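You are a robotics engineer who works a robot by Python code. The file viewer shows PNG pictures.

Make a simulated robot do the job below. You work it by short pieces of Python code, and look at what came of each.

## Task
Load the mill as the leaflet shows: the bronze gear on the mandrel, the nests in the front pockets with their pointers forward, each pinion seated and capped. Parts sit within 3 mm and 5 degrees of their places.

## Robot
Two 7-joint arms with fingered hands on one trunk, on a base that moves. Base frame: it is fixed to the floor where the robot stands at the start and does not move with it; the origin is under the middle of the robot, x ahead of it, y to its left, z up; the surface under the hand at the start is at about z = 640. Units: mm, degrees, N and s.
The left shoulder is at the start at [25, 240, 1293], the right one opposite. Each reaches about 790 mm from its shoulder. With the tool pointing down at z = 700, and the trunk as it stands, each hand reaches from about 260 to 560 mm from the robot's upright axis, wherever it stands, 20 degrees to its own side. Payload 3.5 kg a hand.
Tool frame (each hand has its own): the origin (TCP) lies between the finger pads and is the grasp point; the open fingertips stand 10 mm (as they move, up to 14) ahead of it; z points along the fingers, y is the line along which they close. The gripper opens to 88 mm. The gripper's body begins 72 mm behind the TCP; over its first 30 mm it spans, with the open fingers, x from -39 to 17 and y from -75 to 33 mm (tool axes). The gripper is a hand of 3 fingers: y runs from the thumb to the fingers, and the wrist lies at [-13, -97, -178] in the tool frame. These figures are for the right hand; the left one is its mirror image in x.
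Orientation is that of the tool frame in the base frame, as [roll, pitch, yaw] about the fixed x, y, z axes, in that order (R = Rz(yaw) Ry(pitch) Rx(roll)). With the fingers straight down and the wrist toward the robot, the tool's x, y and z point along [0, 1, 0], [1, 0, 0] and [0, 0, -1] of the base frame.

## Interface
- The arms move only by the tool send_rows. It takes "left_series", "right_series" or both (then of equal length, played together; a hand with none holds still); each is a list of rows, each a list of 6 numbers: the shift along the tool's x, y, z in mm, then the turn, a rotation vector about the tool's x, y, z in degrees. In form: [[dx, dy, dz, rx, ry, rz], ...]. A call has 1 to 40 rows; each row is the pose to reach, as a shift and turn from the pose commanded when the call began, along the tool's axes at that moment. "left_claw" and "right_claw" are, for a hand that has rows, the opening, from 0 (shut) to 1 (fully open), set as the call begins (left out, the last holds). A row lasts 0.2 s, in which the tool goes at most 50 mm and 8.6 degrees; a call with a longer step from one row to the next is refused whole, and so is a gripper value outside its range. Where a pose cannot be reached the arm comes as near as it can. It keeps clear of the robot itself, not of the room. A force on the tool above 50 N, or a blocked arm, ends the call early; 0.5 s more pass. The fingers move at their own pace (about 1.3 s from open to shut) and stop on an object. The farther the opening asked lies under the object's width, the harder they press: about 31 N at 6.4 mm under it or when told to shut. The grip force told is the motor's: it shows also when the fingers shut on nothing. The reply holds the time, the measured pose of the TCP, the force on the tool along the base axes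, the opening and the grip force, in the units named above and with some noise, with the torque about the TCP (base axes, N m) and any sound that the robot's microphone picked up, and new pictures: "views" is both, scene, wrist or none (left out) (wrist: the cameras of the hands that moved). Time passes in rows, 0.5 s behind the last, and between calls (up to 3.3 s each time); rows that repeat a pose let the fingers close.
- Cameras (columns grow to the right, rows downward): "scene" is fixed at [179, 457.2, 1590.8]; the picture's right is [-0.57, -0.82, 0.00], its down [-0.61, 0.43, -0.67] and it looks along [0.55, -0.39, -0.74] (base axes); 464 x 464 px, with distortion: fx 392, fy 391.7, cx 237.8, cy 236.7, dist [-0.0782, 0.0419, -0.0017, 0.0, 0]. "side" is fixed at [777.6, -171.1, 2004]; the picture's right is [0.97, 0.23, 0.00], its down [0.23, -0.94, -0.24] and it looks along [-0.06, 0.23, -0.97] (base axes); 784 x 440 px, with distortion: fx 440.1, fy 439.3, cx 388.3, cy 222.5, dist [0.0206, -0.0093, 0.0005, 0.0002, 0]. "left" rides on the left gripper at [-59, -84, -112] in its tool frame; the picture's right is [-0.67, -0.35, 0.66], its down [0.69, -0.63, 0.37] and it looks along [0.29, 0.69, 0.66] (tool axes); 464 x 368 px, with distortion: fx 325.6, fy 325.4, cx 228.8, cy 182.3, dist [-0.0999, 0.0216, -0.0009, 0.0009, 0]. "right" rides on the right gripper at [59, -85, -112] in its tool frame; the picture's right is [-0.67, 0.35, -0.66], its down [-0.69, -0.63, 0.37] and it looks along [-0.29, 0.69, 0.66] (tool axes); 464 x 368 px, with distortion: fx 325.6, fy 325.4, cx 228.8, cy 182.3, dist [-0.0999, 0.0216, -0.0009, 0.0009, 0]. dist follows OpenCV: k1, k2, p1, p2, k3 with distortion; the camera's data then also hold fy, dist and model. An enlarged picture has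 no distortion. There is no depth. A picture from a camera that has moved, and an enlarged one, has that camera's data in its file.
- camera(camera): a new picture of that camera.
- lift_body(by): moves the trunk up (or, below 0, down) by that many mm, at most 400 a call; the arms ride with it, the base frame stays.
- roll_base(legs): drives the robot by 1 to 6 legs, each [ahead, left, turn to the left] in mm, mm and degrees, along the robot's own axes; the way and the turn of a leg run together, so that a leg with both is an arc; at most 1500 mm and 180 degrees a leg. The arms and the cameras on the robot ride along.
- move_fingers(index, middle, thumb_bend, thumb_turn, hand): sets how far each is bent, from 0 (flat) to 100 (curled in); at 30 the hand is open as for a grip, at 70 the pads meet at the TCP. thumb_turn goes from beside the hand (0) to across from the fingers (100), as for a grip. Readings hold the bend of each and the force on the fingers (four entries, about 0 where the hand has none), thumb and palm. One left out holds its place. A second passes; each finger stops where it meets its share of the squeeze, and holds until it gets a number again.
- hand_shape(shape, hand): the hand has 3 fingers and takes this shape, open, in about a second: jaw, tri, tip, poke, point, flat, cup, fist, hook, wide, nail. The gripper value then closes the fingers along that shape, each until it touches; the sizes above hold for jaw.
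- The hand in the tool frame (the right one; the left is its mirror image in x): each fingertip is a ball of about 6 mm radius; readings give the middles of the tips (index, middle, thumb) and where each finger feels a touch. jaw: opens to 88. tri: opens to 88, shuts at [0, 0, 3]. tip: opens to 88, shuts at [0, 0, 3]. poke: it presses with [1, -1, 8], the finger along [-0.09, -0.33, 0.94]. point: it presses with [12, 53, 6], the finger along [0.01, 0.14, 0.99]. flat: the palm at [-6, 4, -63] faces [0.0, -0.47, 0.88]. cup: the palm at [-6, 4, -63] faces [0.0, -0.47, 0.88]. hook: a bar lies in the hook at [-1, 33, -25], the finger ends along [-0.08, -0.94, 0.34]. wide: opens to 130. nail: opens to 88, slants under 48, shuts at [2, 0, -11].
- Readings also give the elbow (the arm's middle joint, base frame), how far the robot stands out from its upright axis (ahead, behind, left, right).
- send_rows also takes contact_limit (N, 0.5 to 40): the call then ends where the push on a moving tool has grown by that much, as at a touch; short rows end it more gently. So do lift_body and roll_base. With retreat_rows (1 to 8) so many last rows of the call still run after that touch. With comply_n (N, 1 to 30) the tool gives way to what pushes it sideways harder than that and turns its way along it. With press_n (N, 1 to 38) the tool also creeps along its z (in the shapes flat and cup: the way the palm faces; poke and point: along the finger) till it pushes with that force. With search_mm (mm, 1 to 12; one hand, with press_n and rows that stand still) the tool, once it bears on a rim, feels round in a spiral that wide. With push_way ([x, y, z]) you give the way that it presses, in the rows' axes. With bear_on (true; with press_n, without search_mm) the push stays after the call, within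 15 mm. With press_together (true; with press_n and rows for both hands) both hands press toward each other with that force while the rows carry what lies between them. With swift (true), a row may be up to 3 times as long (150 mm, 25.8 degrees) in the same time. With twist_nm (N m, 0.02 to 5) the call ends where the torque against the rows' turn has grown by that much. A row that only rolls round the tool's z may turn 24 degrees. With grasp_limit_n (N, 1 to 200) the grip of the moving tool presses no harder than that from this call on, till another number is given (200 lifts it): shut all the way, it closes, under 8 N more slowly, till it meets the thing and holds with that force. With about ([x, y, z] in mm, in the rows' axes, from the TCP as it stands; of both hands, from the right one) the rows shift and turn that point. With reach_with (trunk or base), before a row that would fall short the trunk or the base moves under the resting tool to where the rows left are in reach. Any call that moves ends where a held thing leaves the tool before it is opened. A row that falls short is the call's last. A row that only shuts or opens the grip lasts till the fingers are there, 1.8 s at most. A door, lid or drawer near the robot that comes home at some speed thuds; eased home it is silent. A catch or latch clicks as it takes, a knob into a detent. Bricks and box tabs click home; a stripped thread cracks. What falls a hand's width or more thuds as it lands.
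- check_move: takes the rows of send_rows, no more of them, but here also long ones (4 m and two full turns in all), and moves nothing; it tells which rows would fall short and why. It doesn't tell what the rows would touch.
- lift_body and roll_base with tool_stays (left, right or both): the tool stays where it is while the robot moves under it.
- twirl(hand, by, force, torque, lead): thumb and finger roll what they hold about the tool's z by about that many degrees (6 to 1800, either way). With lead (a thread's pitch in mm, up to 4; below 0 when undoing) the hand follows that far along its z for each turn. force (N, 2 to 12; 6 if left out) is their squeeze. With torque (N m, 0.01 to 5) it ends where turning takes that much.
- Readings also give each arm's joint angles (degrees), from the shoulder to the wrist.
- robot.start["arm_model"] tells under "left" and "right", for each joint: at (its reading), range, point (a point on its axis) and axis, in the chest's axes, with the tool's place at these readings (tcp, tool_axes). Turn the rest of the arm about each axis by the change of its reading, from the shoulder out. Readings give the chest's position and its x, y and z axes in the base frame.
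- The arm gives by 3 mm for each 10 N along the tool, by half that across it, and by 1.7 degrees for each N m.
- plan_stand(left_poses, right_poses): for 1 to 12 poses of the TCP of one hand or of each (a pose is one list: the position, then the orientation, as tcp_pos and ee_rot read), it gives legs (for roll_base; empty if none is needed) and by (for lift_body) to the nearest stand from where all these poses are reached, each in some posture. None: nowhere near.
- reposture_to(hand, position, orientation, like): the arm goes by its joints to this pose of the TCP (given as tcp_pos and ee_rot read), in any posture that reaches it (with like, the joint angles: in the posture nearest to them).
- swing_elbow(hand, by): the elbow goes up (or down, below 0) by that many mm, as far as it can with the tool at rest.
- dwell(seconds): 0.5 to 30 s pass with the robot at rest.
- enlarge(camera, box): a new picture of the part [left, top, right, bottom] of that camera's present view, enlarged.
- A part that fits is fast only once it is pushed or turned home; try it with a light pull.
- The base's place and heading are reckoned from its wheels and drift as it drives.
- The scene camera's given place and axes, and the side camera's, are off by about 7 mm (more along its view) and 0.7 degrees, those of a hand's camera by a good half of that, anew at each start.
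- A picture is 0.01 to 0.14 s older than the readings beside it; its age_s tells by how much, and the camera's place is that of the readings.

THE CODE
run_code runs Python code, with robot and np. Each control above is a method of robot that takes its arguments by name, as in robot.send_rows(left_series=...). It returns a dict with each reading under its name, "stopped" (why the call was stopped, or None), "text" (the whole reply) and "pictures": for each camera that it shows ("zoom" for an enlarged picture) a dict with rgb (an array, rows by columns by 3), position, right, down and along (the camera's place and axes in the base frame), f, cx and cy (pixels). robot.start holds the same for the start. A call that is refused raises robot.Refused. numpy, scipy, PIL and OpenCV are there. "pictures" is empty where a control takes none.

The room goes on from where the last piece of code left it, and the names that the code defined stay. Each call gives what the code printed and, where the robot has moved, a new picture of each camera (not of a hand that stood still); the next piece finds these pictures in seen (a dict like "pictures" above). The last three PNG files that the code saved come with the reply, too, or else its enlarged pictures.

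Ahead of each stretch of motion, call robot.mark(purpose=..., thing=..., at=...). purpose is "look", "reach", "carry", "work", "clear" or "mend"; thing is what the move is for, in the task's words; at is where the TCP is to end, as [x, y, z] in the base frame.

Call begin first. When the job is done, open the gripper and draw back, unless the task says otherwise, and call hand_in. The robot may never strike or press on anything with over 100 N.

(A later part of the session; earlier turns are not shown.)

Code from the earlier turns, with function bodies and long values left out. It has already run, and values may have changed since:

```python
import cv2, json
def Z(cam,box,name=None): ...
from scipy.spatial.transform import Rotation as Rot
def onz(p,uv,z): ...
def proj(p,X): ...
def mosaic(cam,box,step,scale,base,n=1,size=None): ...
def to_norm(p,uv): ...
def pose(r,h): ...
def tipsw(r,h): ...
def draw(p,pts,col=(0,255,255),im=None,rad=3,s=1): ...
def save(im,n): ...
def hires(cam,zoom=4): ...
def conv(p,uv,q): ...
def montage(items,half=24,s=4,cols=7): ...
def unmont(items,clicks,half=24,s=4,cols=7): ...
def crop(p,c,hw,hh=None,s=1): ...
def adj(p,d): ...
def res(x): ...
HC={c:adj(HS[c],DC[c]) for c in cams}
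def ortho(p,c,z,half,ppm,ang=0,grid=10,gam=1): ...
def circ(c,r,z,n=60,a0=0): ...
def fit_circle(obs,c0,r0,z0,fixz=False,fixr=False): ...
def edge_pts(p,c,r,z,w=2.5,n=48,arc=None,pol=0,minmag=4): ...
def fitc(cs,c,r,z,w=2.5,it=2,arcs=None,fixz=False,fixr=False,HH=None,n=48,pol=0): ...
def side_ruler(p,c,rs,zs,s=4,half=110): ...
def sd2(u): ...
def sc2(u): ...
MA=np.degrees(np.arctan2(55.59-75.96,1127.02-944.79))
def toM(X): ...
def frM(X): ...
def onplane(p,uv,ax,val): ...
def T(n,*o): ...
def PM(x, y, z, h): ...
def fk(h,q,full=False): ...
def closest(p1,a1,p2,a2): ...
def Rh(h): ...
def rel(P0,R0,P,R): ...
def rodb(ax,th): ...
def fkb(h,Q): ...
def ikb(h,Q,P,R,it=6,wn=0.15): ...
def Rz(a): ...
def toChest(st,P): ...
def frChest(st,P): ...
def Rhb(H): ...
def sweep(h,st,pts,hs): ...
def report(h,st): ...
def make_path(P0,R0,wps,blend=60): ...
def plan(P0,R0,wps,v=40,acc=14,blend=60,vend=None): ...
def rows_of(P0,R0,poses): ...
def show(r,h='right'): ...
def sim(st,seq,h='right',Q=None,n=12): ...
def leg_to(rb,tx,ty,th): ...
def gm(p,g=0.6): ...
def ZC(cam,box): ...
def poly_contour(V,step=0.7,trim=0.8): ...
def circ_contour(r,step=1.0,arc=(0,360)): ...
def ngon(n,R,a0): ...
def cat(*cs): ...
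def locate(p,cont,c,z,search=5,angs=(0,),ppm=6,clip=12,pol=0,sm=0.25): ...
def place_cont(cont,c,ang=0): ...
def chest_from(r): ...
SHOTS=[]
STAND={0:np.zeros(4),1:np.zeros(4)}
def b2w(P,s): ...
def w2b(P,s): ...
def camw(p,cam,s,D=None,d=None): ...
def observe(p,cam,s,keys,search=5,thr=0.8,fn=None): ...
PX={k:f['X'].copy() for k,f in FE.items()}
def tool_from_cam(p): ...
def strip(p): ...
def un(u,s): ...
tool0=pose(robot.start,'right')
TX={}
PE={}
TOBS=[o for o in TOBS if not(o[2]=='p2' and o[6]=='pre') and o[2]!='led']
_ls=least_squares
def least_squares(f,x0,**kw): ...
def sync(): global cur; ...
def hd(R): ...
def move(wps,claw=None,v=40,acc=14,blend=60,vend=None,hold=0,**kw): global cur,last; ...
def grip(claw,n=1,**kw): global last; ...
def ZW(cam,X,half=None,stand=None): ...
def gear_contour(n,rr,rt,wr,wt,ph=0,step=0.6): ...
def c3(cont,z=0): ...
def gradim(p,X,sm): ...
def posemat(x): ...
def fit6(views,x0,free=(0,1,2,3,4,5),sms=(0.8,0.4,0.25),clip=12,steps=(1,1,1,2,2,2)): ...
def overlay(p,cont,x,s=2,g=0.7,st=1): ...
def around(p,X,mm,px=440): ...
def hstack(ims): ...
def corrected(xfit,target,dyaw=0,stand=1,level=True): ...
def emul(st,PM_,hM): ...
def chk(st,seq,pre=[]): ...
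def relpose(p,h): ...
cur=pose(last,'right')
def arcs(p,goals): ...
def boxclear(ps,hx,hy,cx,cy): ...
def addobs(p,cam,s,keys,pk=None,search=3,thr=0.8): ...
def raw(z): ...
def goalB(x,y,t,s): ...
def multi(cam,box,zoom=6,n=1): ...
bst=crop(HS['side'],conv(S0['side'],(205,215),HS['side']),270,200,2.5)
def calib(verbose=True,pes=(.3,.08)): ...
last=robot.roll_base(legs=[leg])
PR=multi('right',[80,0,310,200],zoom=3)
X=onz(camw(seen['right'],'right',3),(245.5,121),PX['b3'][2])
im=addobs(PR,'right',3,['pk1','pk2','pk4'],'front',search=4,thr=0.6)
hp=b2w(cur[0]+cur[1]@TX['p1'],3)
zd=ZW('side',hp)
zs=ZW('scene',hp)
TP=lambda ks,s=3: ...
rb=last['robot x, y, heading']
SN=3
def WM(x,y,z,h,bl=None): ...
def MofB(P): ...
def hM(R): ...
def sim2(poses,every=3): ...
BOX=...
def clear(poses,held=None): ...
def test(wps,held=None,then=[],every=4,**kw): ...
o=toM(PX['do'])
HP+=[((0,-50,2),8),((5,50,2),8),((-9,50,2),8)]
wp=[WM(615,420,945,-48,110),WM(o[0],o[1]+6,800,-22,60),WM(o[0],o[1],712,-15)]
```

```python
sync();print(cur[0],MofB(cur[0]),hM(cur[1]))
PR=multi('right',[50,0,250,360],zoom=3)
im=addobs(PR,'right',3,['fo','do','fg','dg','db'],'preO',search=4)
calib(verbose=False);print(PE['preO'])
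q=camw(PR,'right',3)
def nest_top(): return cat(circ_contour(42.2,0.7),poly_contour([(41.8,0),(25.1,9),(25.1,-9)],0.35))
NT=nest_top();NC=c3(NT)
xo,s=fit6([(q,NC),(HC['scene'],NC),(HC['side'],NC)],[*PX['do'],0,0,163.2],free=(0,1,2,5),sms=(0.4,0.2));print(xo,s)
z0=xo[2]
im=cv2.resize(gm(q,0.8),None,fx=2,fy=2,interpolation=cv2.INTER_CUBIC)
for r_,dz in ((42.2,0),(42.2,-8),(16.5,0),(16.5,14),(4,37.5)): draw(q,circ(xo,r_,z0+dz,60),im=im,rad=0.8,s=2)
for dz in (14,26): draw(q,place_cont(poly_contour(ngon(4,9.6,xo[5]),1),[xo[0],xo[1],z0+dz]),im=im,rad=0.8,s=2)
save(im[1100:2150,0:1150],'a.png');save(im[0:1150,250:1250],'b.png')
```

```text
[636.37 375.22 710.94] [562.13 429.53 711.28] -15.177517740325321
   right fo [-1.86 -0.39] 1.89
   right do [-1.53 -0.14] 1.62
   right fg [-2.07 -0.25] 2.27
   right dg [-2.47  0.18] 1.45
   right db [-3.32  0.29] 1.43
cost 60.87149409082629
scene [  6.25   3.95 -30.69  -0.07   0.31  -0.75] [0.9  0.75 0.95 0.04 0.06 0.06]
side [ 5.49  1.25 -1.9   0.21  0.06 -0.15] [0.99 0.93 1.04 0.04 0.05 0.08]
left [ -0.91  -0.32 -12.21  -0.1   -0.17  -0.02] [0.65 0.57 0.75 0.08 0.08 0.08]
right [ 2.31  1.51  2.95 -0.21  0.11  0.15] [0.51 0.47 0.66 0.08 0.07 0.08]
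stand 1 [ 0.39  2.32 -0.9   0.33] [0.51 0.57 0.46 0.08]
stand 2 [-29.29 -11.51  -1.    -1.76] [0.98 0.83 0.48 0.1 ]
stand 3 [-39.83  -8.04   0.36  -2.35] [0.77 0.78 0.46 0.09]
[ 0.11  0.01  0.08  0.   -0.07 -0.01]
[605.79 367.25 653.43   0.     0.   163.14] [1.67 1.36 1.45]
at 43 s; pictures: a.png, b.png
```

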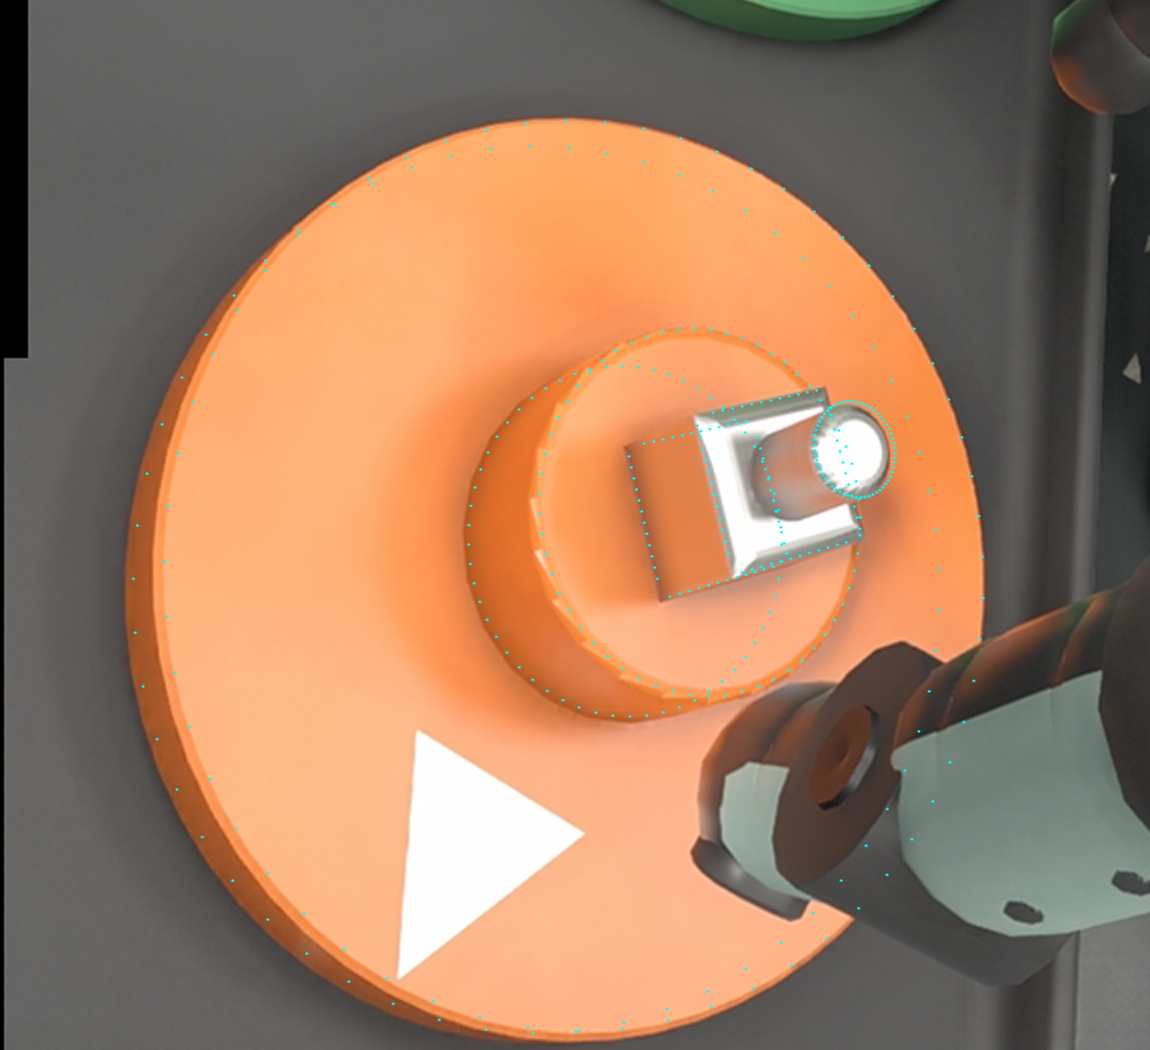

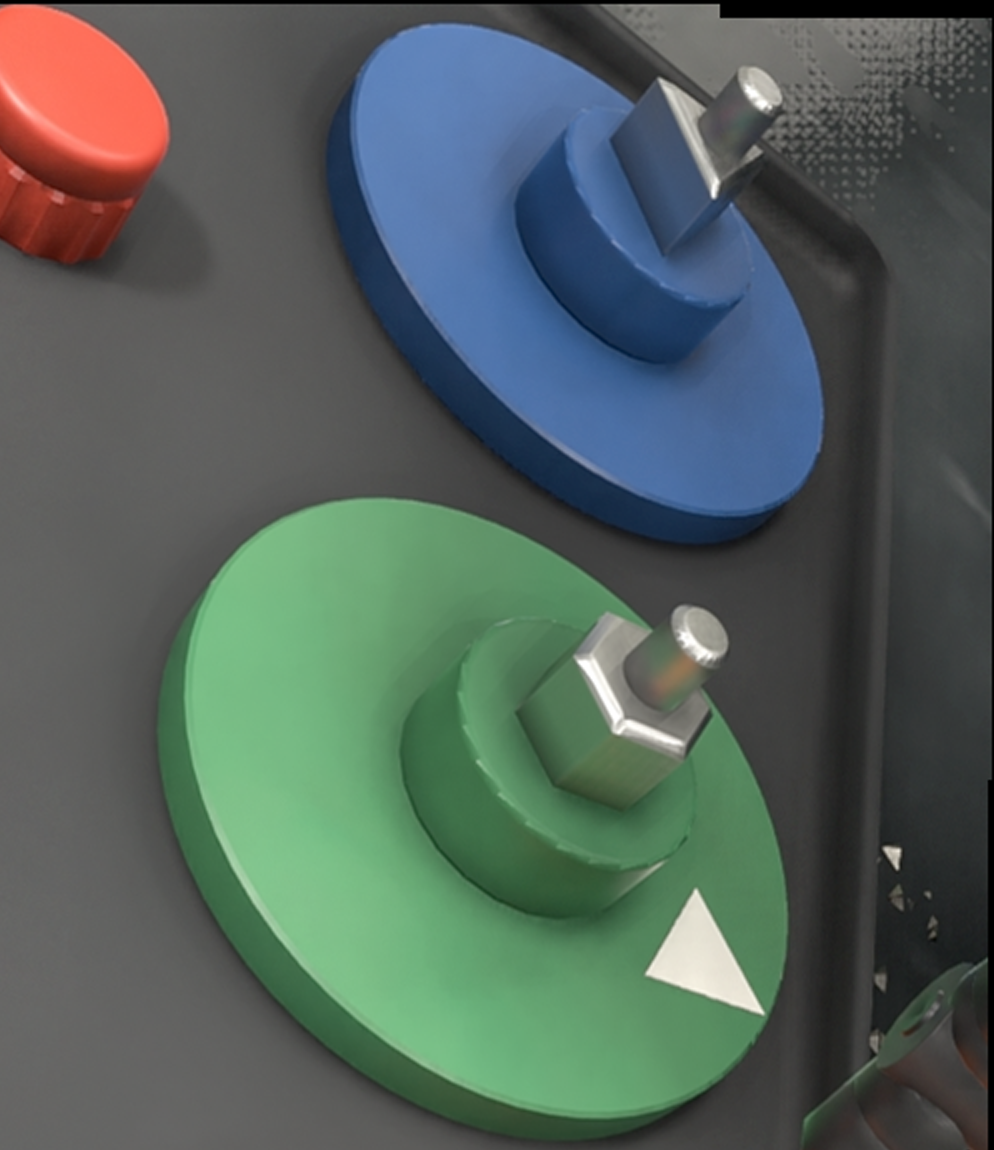

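```python
def grasp_pose(Xw,h,dz,off=(-1,0)):
    R=Rh(h+MA-STAND[SN][3]);return w2b(Xw,SN)+[0,0,dz]-R@np.array([off[0],off[1],0]),R
Pg,Rg=grasp_pose(xo[:3],-15,12.3)
move([(Pg+[0,0,22],Rg,14),(Pg,Rg)],v=16,acc=10,vend=3)
grip(0.0)
sync();print(cur[0]-Pg)
```

```text
t 44.9 stopped: None | tcp [634.2, 378.5, 667.6] [179.9, 0.0, 71.3] F [0.1, -0.1, 0.6] T [0.01, -0.02, -0.01] w 58.2 g 0.0
   q [-4.8, 34.1, 88.3, 42.3, 84.2, -117.3, -81.1] elbow [737.4, 578.6, 938.1] tips [[4.9, 35.3, 3.9], [-9.2, 35.4, 2.7], [0.1, -35.3, 3.1]] ff [0.1, 0.0, 0.0, 0.1, 0.0, 0.0]
   ["right joints allow a turn about the tool's z of: [250.0, -20.0]", 'stops so far: 1']
   rows 7 miss [-0.4  0.6  2.2]
t 46.6 stopped: None | tcp [634.1, 378.6, 667.3] [179.9, 0.0, 71.2] F [0.3, 0.1, -0.4] T [0.01, -0.02, 0.01] w 26.1 g 21.6
   q [-4.9, 34.1, 88.3, 42.3, 84.2, -117.2, -81.1] elbow [737.4, 578.6, 938.1] tips [[4.9, 17.7, 2.6], [-10.1, 17.7, 2.8], [-0.6, -20.9, 2.0]] ff [15.2, 6.9, 0.0, 0.1, 21.9, 0.0]
   ["right joints allow a turn about the tool's z of: [250.0, -20.0]", 'stops so far: 1', 'right_mean force: [0.07, -0.26, 0.26]', 'right_touch: [[4.2, 14.7, 3.1], [-8.3, 15.0, 3.0], [-0.2, -17.6, 2.3]]']
[0.02 0.04 1.92]
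at 47 s; pictures: scene, right, side
```

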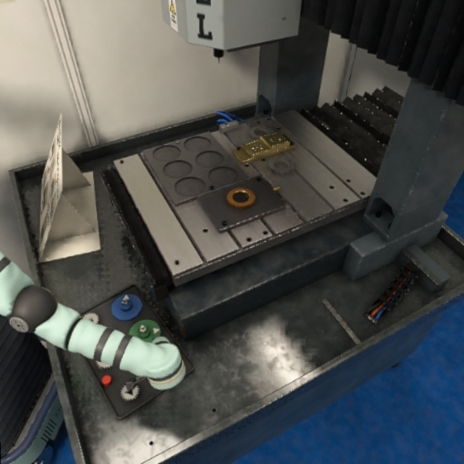

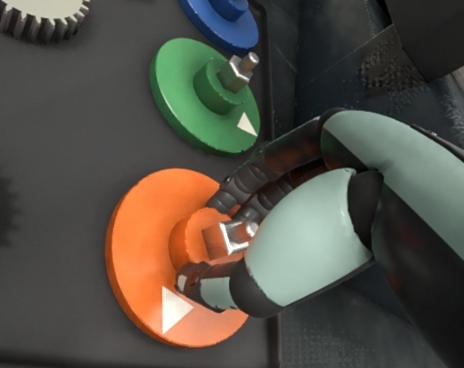

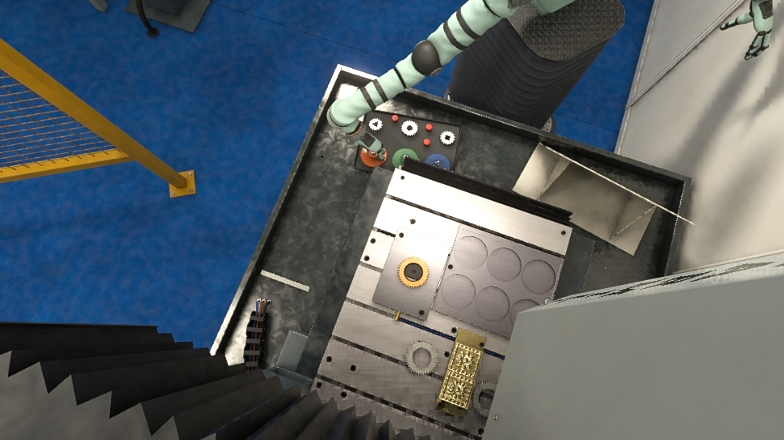

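```python
def handshot(box=(95,150,290,355),zoom=2.4): 
    return Z('right',list(box))
pz=handshot();q=camw(pz,'right',SN)
x,s=fit6([(q,NC)],xo,sms=(0.6,0.3,0.2));print(x,s)
save(overlay(q,NC,x,2.5,st=2),'a.png')
def inhand(x):
    Rw=Rz(STAND[SN][3])@cur[1];return Rw.T@(x[:3]-b2w(cur[0],SN)),Rw.T@posemat(x)
def held_pred(ih):
    Rw=Rz(STAND[SN][3])@cur[1];P=b2w(cur[0],SN)+Rw@ih[0];R=Rw@ih[1]
    n=R[:,2];rv=np.cross([0,0,1],n);rv=np.degrees(rv/np.linalg.norm(rv)*np.arccos(n[2])) if np.linalg.norm(rv)>1e-9 else np.zeros(3)
    Y=Rot.from_rotvec(np.radians(rv)).as_matrix().T@R;return np.array([*P,rv[0],rv[1],np.degrees(np.arctan2(Y[1,0],Y[0,0]))])
def tool_for(ih,Xw,yaw):
    R=Rz(-STAND[SN][3])@Rz(yaw)@ih[1].T;return w2b(Xw,SN)-R@ih[0],R
ih=inhand(x);print(ih[0])
FWD=np.degrees(np.arctan2(*(PX['pk3']-PX['pk1'])[1::-1]))+90;print('forward',FWD)
Pt,Rt=tool_for(ih,PX['pk3']+[0,0,8+9],FWD);print(MofB(Pt),hM(Rt))
c=MofB(cur[0])
wp=[(cur[0]+[0,0,50],cur[1],30),WM(575,445,830,-22,70),WM(600,440,925,-35,50),WM(860,270,935,-68,120),(Pt+[0,0,28],Rt,25),(Pt,Rt)]
test(wp,held=(43,23),then=[(Pt-[0,0,16],Rt)],v=38,acc=11,vend=5)
```

```text
[604.68 368.21 655.75  -1.01   0.86 164.09] [1.47]
[-0.57 -1.41 11.9 ]
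forward 83.67502062712546
[1116.99  179.47  890.48] -95.12876183546626
rows 28 clear {'table': 0, 'plate': -8, 'bellow': 47, 'saddle': 41}
0 [562. 433. 674.] -15 err 0.0 [  -5.   33.   88.   45.   85. -119.  -79.] elb [653. 644. 937.] wr [464. 445. 851.]
4 [571. 441. 792.] -20 err 0.0 [ -13.   27.   84.   79.  114. -140.  -38.] elb [637. 695. 929.] wr [475. 461. 970.]
8 [623. 425. 923.] -38 err 0.0 [ -24.   31.   78.  106.  120. -126.   -3.] elb [593. 719. 961.] wr [ 538.  474. 1101.]
12 [749. 343. 931.] -54 err 0.0 [  -8.   35.   61.  113.   93. -117.   22.] elb [647. 644. 941.] wr [ 681.  414. 1108.]
16 [879. 269. 932.] -70 err 0.0 [  13.   37.   39.  105.   65. -114.   44.] elb [736. 569. 942.] wr [ 833.  356. 1109.]
20 [1018.  214.  925.] -85 err 0.0 [  35.   34.   21.   84.   39. -108.   61.] elb [850. 523. 971.] wr [ 995.  312. 1101.]
24 [1111.  182.  913.] -94 err 0.0 [ 54.  32.  10.  55.  23. -95.  72.] elb [ 931.  504. 1027.] wr [1104.  283. 1089.]
27 [1117.  179.  890.] -95 err 0.0 [ 54.  31.   9.  50.  21. -90.  72.] elb [ 936.  505. 1028.] wr [1109.  279. 1067.]
every row is in reach
at 47 s; pictures: scene, side, a.png
```

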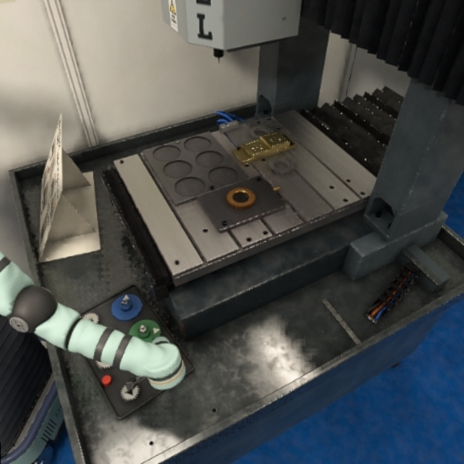

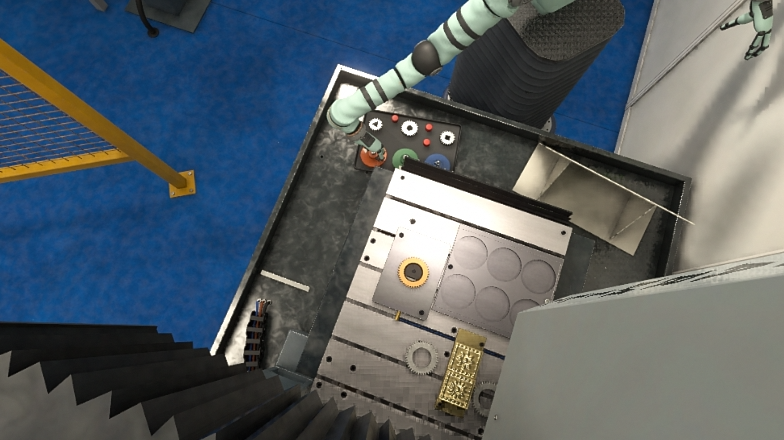

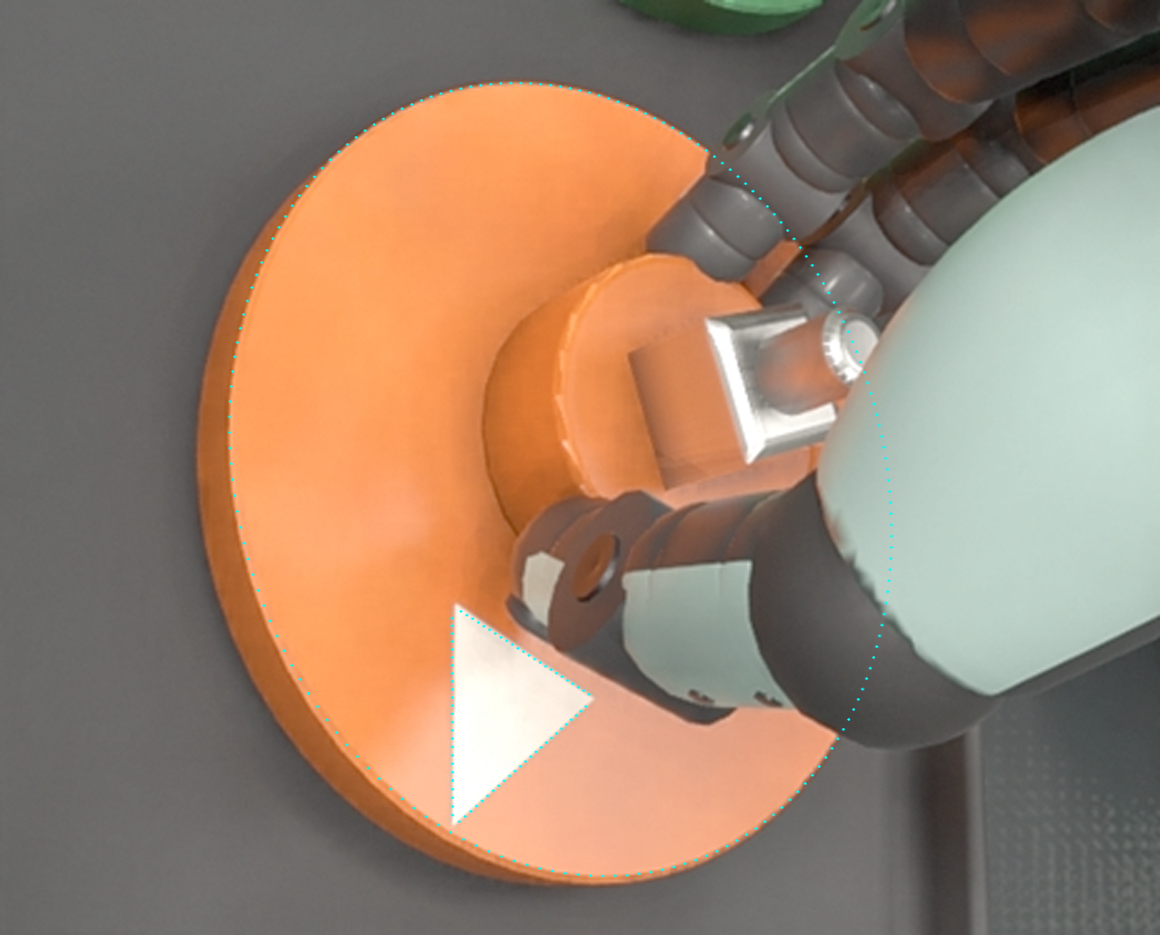

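```python
robot.mark(purpose='carry',thing='orange nest',at=[round(v) for v in Pt-[0,0,14]])
move(wp,v=38,acc=11,vend=5)
sync()
def measure(cont,ih,useH=True,sms=(0.8,0.4,0.25),fn='a.png',mm=55,free=(0,1,2,3,4,5),x0=None,use=('scene','side','right')):
    global VW
    x0=held_pred(ih) if x0 is None else x0
    VW={}
    for c in use: VW[c]=ZW(c,x0[:3]) if c!='right' else camw(handshot(),'right',SN)
    x,s=fit6([(v,cont) for v in VW.values()],x0,sms=sms,free=free);print('pred',x0,'\nall ',x,s)
    if 'right' in use and len(use)>1:
        xf,s=fit6([(VW[c],cont) for c in use if c!='right'],x,sms=sms[-2:],free=free);print('fixed',xf,s)
        xh,s=fit6([(VW['right'],cont)],x,sms=sms[-2:],free=free);print('hand',xh,s)
    save(hstack([overlay(around(p,x[:3],mm,500),cont,x,1,st=2) for p in VW.values()]),fn);return x
x=measure(NC,ih);print('pocket',PX['pk3'],FWD)
```

```text
t 53.3 stopped: None | tcp [1172.9, 86.4, 886.2] [179.3, -1.1, -9.1] F [-0.8, 0.5, -1.4] T [0.01, 0.01, -0.02] w 22.6 g 31.4
   q [53.4, 30.3, 11.2, 52.0, 19.3, -90.5, 70.9] elbow [1014.1, 424.2, 1022.3] tips [[2.2, 17.3, 2.4], [-9.6, 18.8, 2.5], [-2.1, -19.8, 2.7]] ff [18.7, 11.4, 0.0, 0.0, 29.2, 0.1]
   ["right joints allow a turn about the tool's z of: [30.0, -70.0]", 'stops so far: 1', 'right_touch: [[0.7, 14.4, 2.8], [-9.5, 15.9, 3.1], [-1.2, -17.1, 1.8]]']
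   rows 28 miss [ 2.   0.7 -3.9]
pred [1131.21   56.31  874.09   -0.01    0.28   83.82] 
all  [1127.39   57.11  873.27   -1.03   -4.95   82.27] [0.99 1.03 0.94]
fixed [1127.39   57.66  872.57   -0.28   -3.96   81.89] [1.1  1.11]
hand [1128.53   56.59  873.67    0.14   -0.9    83.65] [1.22]
pocket [1130.     55.6   861.56] 83.67502062712546
at 53 s; pictures: scene, right, side, a.png
```

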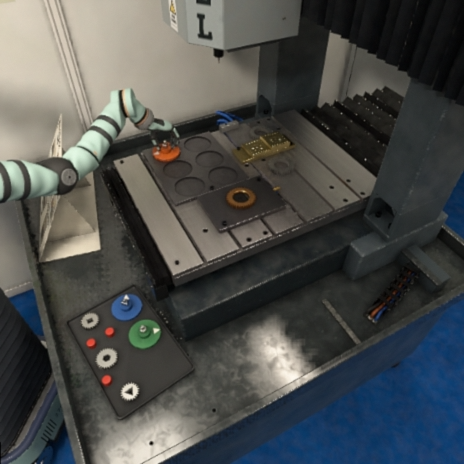

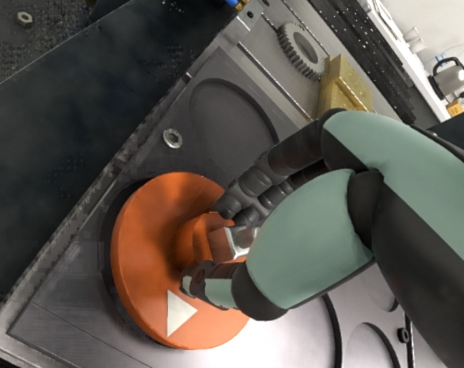

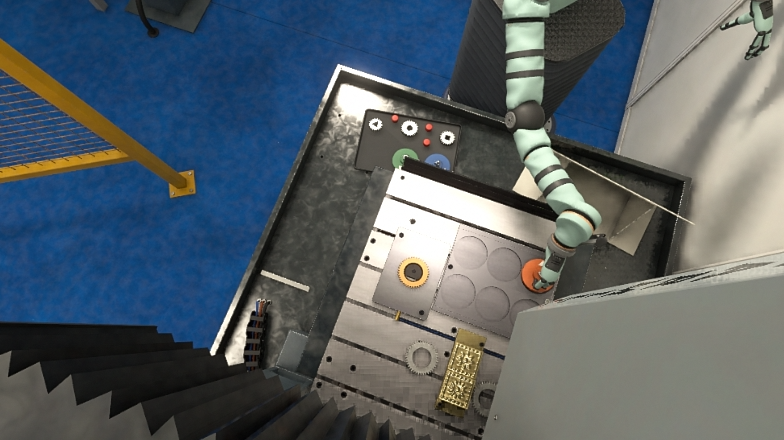

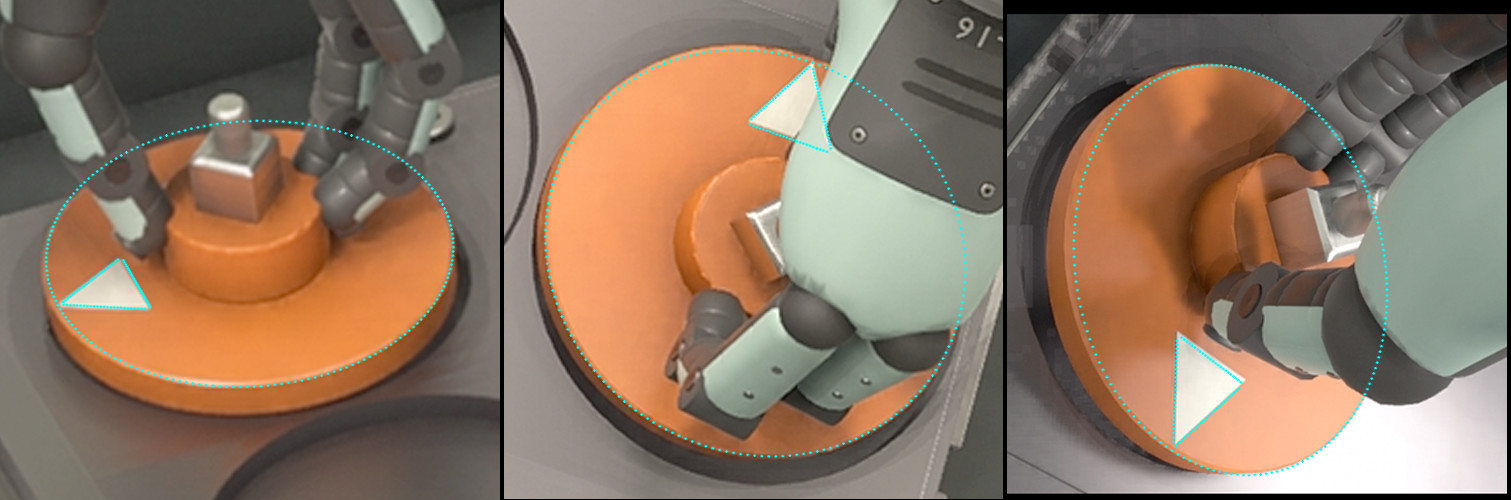

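```python
def cat3(*cs): return np.vstack([c[0] for c in cs]),np.vstack([c[1] for c in cs])
def facing(c,x,p,th=0.15):
    P,Tn=c;R=posemat(x);N=np.c_[Tn[:,1],-Tn[:,0],0*Tn[:,0]]@R.T;V=p['position']-(P@R.T+x[:3]);V[:,2]=0;V/=np.linalg.norm(V,axis=1)[:,None]
    m=(N*V).sum(1)>th;return P[m],Tn[m]
POST=dict(o=(4,9.6),g=(6,9.2),b=(3,11.6))
def nest_model(k):
    n,Rr=POST[k];pc=poly_contour(ngon(n,Rr,90),0.5)
    def f(x,p):
        return cat3(c3(circ_contour(42.3,0.7),-0.2),c3(poly_contour([(41.8,0),(25.1,9),(25.1,-9)],0.4)),facing(c3(circ_contour(42.3,0.9),-8),x,p),c3(circ_contour(16.5,0.7),13.8),facing(c3(circ_contour(16.5,0.7),0),x,p),c3(pc,26),facing(c3(pc,14),x,p))
    return f
def fitm(views,mod,x0,starts=((0,0,0,0,0,0),),**kw):
    best=None
    for d in starts:
        x1=np.array(x0)+d;x,s=fit6([(v,mod(x1,v)) for v in views],x1,**kw)
        if best is None or s.sum()>best[1].sum(): best=(x,s)
    return best
ST=[(0,0,0,0,0,0),(-1.5,0,0,0,0,0),(1.5,0,0,0,0,0),(0,1.5,0,0,0,0),(0,-1.5,0,0,0,0),(0,0,-1.5,0,0,0)]
def measure(mod,ih=None,sms=(0.8,0.4,0.25),fn='a.png',mm=55,free=(0,1,2,3,4,5),x0=None,use=('scene','side','right'),box=(95,150,290,355),starts=ST,new=True):
    global VW,XF,XH
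    x0=held_pred(ih) if x0 is None else np.array(x0,float)
    if new:
        VW={}
        for c in use: VW[c]=ZW(c,x0[:3]) if c!='right' else camw(handshot(box),'right',SN)
    x,s=fitm(list(VW.values()),mod,x0,starts,sms=sms,free=free);print('pred ',x0,'\nall  ',x,s)
    if 'right' in VW and len(VW)>1:
        XF,s=fitm([VW[c] for c in VW if c!='right'],mod,x,sms=sms[-2:],free=free);print('fixed',XF,s)
        XH,s=fitm([VW['right']],mod,x,sms=sms[-2:],free=free);print('hand ',XH,s)
    save(hstack([overlay(around(p,x[:3]+[0,0,4],mm,500),mod(x,p),x,1,st=2) for p in VW.values()]),fn);return x
mo=nest_model('o')
x=measure(mo,x0=XH if 'XH' in globals() else [1128.5,56.6,873.7,0,-1,83.6],new=False)
```

```text
pred  [1128.5   56.6  873.7    0.    -1.    83.6] 
all   [1127.72   57.31  872.79   -0.97   -3.82   82.48] [0.98 0.92 0.82]
fixed [1127.51   57.68  872.7    -0.51   -3.48   82.07] [1.01 0.97]
hand  [1128.44   56.89  873.75   -0.3    -1.88   83.57] [1.11]
at 53 s; pictures: a.png
```

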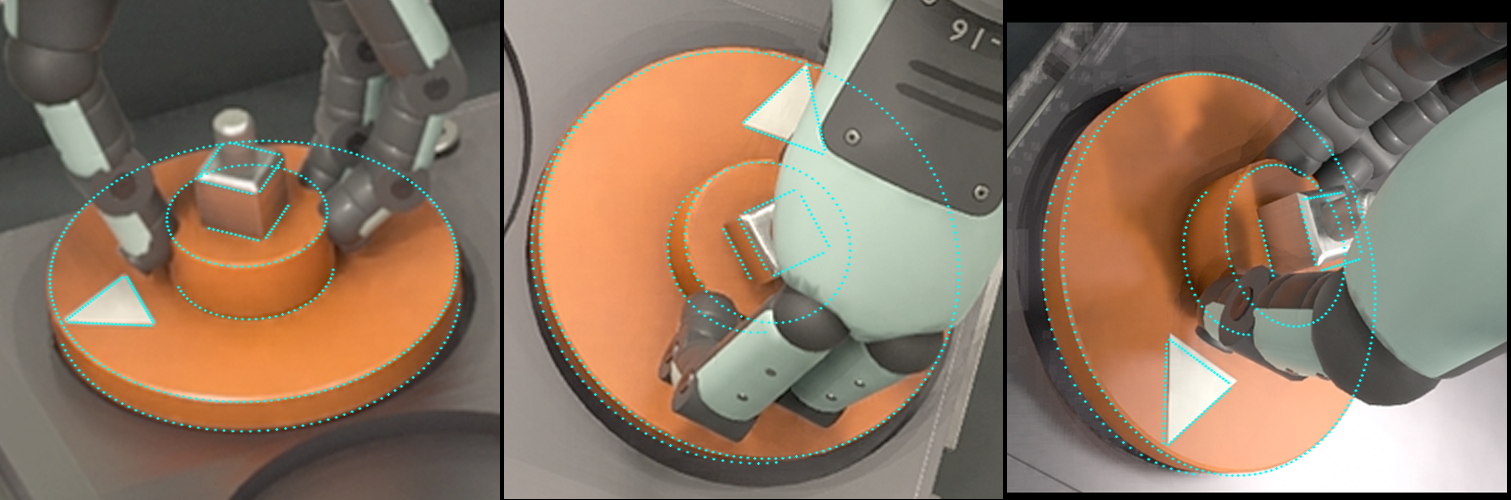

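```python
def icp(views,mod,x0,free=(0,1,2,3,4,5),ws=(1.5,1.0,0.7,0.5,0.5,0.4),shift=None,prior=None,mag=5):
    """edge refinement; shift: index of a view allowed its own 3-D offset (prior 0.7 mm)"""
    x=np.array(x0,float);free=list(free);d=np.zeros(3)
    ims=[];
    for p in views:
        ppm=p['f']/np.linalg.norm(x[:3]-p['position']);ims.append((cv2.GaussianBlur(np.sqrt(p['rgb'].astype(np.float32)+4)*16,(0,0),max(0.6,0.15*ppm)),ppm))
    for w in ws:
        data=[]
        for i,(p,(im,ppm)) in enumerate(zip(views,ims)):
            P,Tn=mod(x,p);R=posemat(x);W_=P@R.T+x[:3]+(d if i==shift else 0);u=proj(p,W_);t=proj(p,W_+0.1*Tn@R.T)-u;t/=np.linalg.norm(t,axis=1)[:,None]+1e-9;nn=np.c_[t[:,1],-t[:,0]]
            ss=np.arange(-w-0.1,w+0.11,0.05)*ppm
            U=(u[:,None,:]+ss[None,:,None]*nn[:,None,:]).astype(np.float32)
            v=sum(cv2.remap(im,U[...,0]+np.float32(k*0.25*ppm)*t[:,0:1].astype(np.float32),U[...,1]+np.float32(k*0.25*ppm)*t[:,1:2].astype(np.float32),cv2.INTER_CUBIC) for k in(-1,0,1))/3
            g=np.sqrt((np.gradient(v,axis=1)**2).mean(2))/0.05;g=cv2.GaussianBlur(g,(0,1),1.5)
            j=(g*np.exp(-0.5*(ss/ppm/w)**2)).argmax(1);ar=np.arange(len(j))
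            for _ in range(6):
                j=np.clip(j,1,len(ss)-2);j=j+np.where(g[ar,j+1]>g[ar,j],1,np.where(g[ar,j-1]>g[ar,j],-1,0))
            ok=(j>1)&(j<len(ss)-2)&(g[ar,j]>mag)
            data.append((P[ok],u[ok]+ss[j[ok],None]*nn[ok],nn[ok],np.minimum(1,g[ar,j][ok]/25)**0.5,ppm,ok.mean()))
        def f(y):
            xx=x.copy();xx[free]=y[:len(free)];R=posemat(xx);dd=y[len(free):]
            r=[((proj(p,P@R.T+xx[:3]+(dd if i==shift else 0))-uo)*nn).sum(1)/ppm*wt for i,(p,(P,uo,nn,wt,ppm,_)) in enumerate(zip(views,data))]
            return np.concatenate(r+[dd*0.3]+([(xx-np.array(x0))*prior] if prior is not None else []))
        s=_ls(f,np.r_[x[free],d],loss='cauchy',f_scale=max(0.12,w*0.25));x[free]=s.x[:len(free)];d=s.x[len(free):]
    return x,d,round(float(np.median(np.abs(s.fun))),3),[round(t[5],2) for t in data]
V=list(VW.values())
for x0 in (XF,XH):
    print('fixed',*icp(V[:2],mo,x0));print('hand ',*icp(V[2:],mo,x0));print('all  ',*icp(V,mo,x0,shift=2))
x=icp(V,mo,XH,shift=2)[0]
save(hstack([overlay(around(p,x[:3]+[0,0,4],55,500),mo(x,p),x,1,st=2) for p in V]),'a.png')
```

```text
fixed [1127.42   57.82  872.76   -0.27   -3.53   81.93] [0. 0. 0.] 0.143 [np.float64(0.79), np.float64(0.64)]
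hand  [1128.45   57.07  873.62   -0.53   -2.51   83.12] [0. 0. 0.] 0.078 [np.float64(0.71)]
all   [1127.39   57.79  872.74   -0.4    -3.24   81.87] [ 1.14 -0.63  0.78] 0.144 [np.float64(0.78), np.float64(0.64), np.float64(0.64)]
fixed [1127.35   57.57  872.91    0.12   -3.52   82.18] [0. 0. 0.] 0.111 [np.float64(0.73), np.float64(0.62)]
hand  [1128.45   57.07  873.62   -0.51   -2.52   83.12] [0. 0. 0.] 0.074 [np.float64(0.71)]
all   [1127.41   57.5   872.92    0.37   -3.37   82.51] [ 1.12 -0.37  0.9 ] 0.109 [np.float64(0.74), np.float64(0.63), np.float64(0.58)]
at 53 s; pictures: a.png
```

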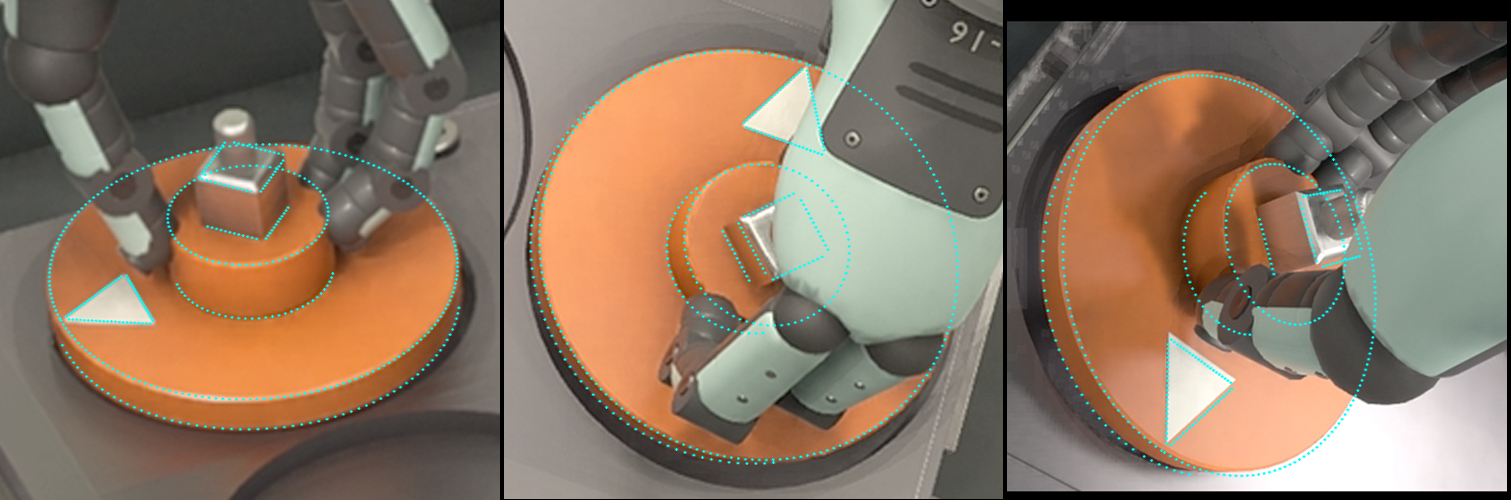

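```python
xn=np.array([1127.45,57.6,872.8,-0.3,-3.0,82.5])
Pt,Rt=corrected(xn,[PX['pk3'][0],PX['pk3'][1],863.8],dyaw=FWD-xn[5],stand=SN)
move([(Pt+[0,0,8.5],Rt,1.5),(Pt-[0,0,2.5],Rt)],v=3,acc=3,contact_limit=5,hold=1)
sync();print(cur[0]-Pt)
def meas(mod,x0,use=('scene','side','right'),box=(95,150,290,355),mm=55,fn='a.png',free=(0,1,2,3,4,5),starts=ST,dz=4,sms=(0.8,0.4)):
    global VW,XH
    VW={c:(ZW(c,np.array(x0[:3])) if c!='right' else camw(handshot(box),'right',SN)) for c in use};V=list(VW.values())
    x,s=fitm(V,mod,x0,starts,sms=sms,free=free);sh=use.index('right') if 'right' in use and len(use)>1 else None
    x,d,m,f=icp(V,mod,x,free=free,shift=sh,ws=(1,.7,.5,.4));print('pred',np.array(x0),'\nfit ',x,'handshift',d,m,np.array(f))
    if sh is not None:
        XH,_,m,f=icp([V[sh]],mod,x+np.r_[d,0,0,0],free=free,ws=(1,.7,.5,.4));print('hand',XH,m,np.array(f))
    save(hstack([overlay(around(p,x[:3]+[0,0,dz],mm,500),mod(x,p),x+(np.r_[d,0,0,0] if i==sh else 0),1,st=2) for i,p in enumerate(V)]),fn);return x
x=meas(mo,[*PX['pk3'][:2],864,0,0,FWD]);print(PX['pk3'])
```

```text
t 56.3 stopped: stopped in row 12 (right hand): the force on the tool changed by as much as was asked; the commanded pose now lies on the row's line, as far along as the tool got | tcp [1176.2, 84.0, 877.1] [179.2, 2.0, -8.0] F [0.8, -0.2, 0.5] T [-0.02, -0.04, 0.0] w 22.5 g 31.1
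   q [56.0, 30.4, 8.7, 45.9, 17.2, -87.8, 69.7] elbow [1022.7, 426.1, 1031.2] tips [[2.2, 17.3, 2.4], [-12.0, 17.3, 3.0], [-3.4, -21.3, 2.3]] ff [18.2, 10.9, 0.0, 0.0, 28.4, 0.0]
   ["right joints allow a turn about the tool's z of: [20.0, -70.0]", 'stops so far: 1', "stopped in row 12 (right hand): the force on the tool changed by as much as was asked; the commanded pose now lies on the row's line, as far along as the tool got", 'right_touch: [[0.2, 14.2, 2.5], [-10.7, 14.9, 3.1], [-3.1, -18.0, 2.4]]']
   rows 12 miss [ 0.7 -0.6  3.2]
[ 0.64 -1.05  1.6 ]
pred [1130.     55.6   864.      0.      0.     83.68] 
fit  [1129.69   55.25  864.55    0.2    -1.13   84.18] handshift [ 1.08 -0.31  2.23] 0.146 [0.7  0.63 0.6 ]
hand [1130.84   54.7   866.7     0.09    0.09   84.95] 0.06 [0.7]
[1130.     55.6   861.56]
at 56 s; pictures: scene, right, side, a.png
```

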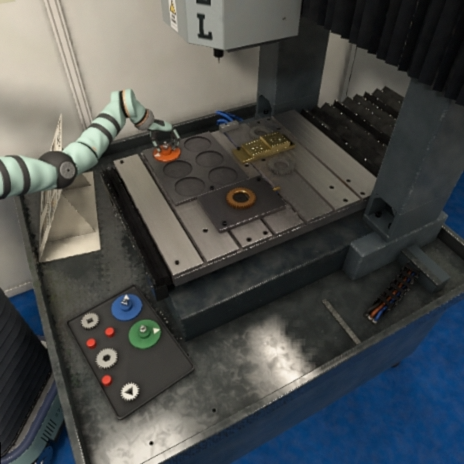

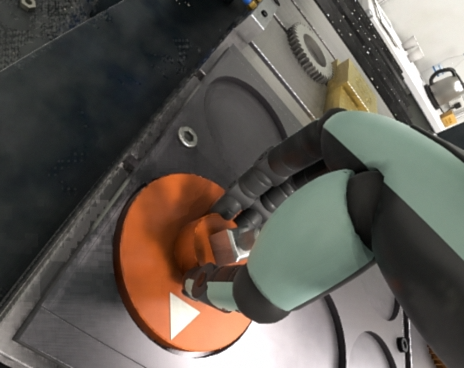

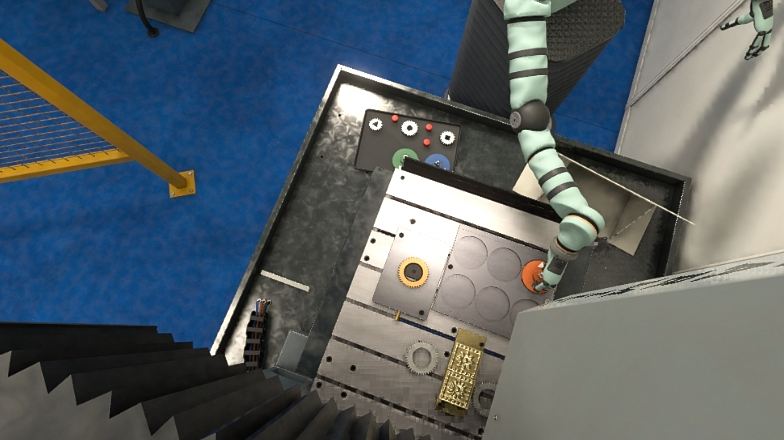

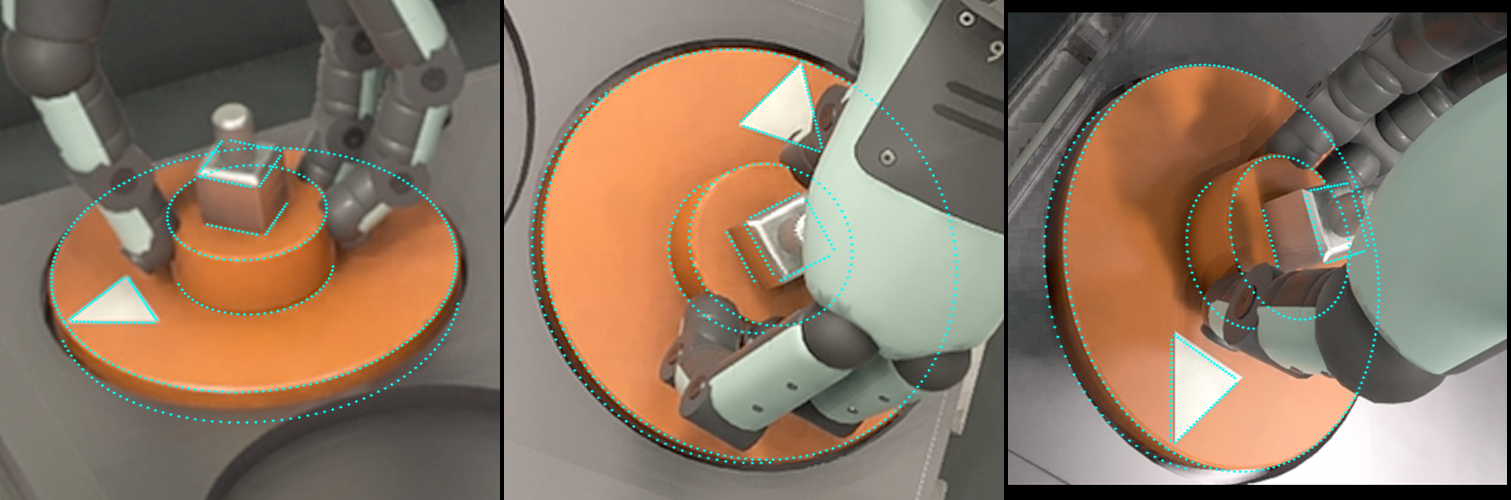

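```python
b_=toM(PX['db']);print(b_)
up=(cur[0]+[0,0,58],Rh(hd(cur[1])),40)
wp=[up,WM(860,270,940,-85,120),WM(680,420,935,-80,70),WM(690,490,830,-105,60),WM(b_[0]-10,b_[1]+8,750,-136,30),WM(b_[0],b_[1],712,-142)]
test(wp,then=[WM(b_[0],b_[1],666,-142)],every=3,v=40,acc=12,vend=7)
```

```text
[768.39 466.53 653.11]
rows 27 clear {'table': 22, 'plate': -6, 'bellow': 18}
0 [1122.  178.  885.] -94 err 0.0 [ 57.  30.   9.  46.  17. -89.  70.] elb [ 948.  504. 1034.] wr [1122.  277. 1062.]
3 [1076.  194.  937.] -92 err 0.0 [  49.   30.   19.   69.   26. -106.   67.] elb [ 918.  510. 1004.] wr [1068.  291. 1115.]
6 [966. 233. 939.] -89 err 0.0 [  33.   29.   32.   95.   38. -119.   59.] elb [851. 541. 950.] wr [ 951.  330. 1116.]
9 [861. 282. 939.] -85 err 0.0 [  20.   27.   47.  112.   54. -128.   52.] elb [795. 581. 918.] wr [ 840.  378. 1117.]
12 [765. 349. 937.] -82 err 0.0 [   7.   23.   63.  125.   73. -136.   48.] elb [739. 634. 900.] wr [ 740.  444. 1115.]
15 [689. 429. 914.] -85 err 0.0 [  -6.   13.   76.  134.   81. -131.   40.] elb [707. 722. 886.] wr [ 668.  525. 1091.]
18 [696. 482. 831.] -106 err 0.0 [  -2.  -12.   75.  139.   44. -107.   29.] elb [810. 809. 869.] wr [ 711.  578. 1009.]
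21 [738. 479. 773.] -127 err 10.3 [  6. -22.  67. 133.   8. -90.  43.] elb [875. 821. 877.] wr [784. 560. 955.]
22 [750. 476. 759.] -132 err 20.0 [  7. -22.  65. 129.   0. -88.  51.] elb [881. 818. 878.] wr [802. 549. 943.]
23 [759. 473. 742.] -137 err 18.1 [  7. -22.  62. 125.  -5. -87.  58.] elb [882. 817. 878.] wr [817. 541. 925.]
24 [765. 469. 726.] -140 err 9.4 [  7. -22.  60. 121.  -9. -86.  64.] elb [883. 817. 878.] wr [828. 537. 907.]
26 [768. 467. 712.] -142 err 0.0 [  5. -22.  57. 118. -11. -84.  70.] elb [878. 820. 878.] wr [837. 536. 890.]
every row is in reach
at 56 s; pictures: scene, side
```

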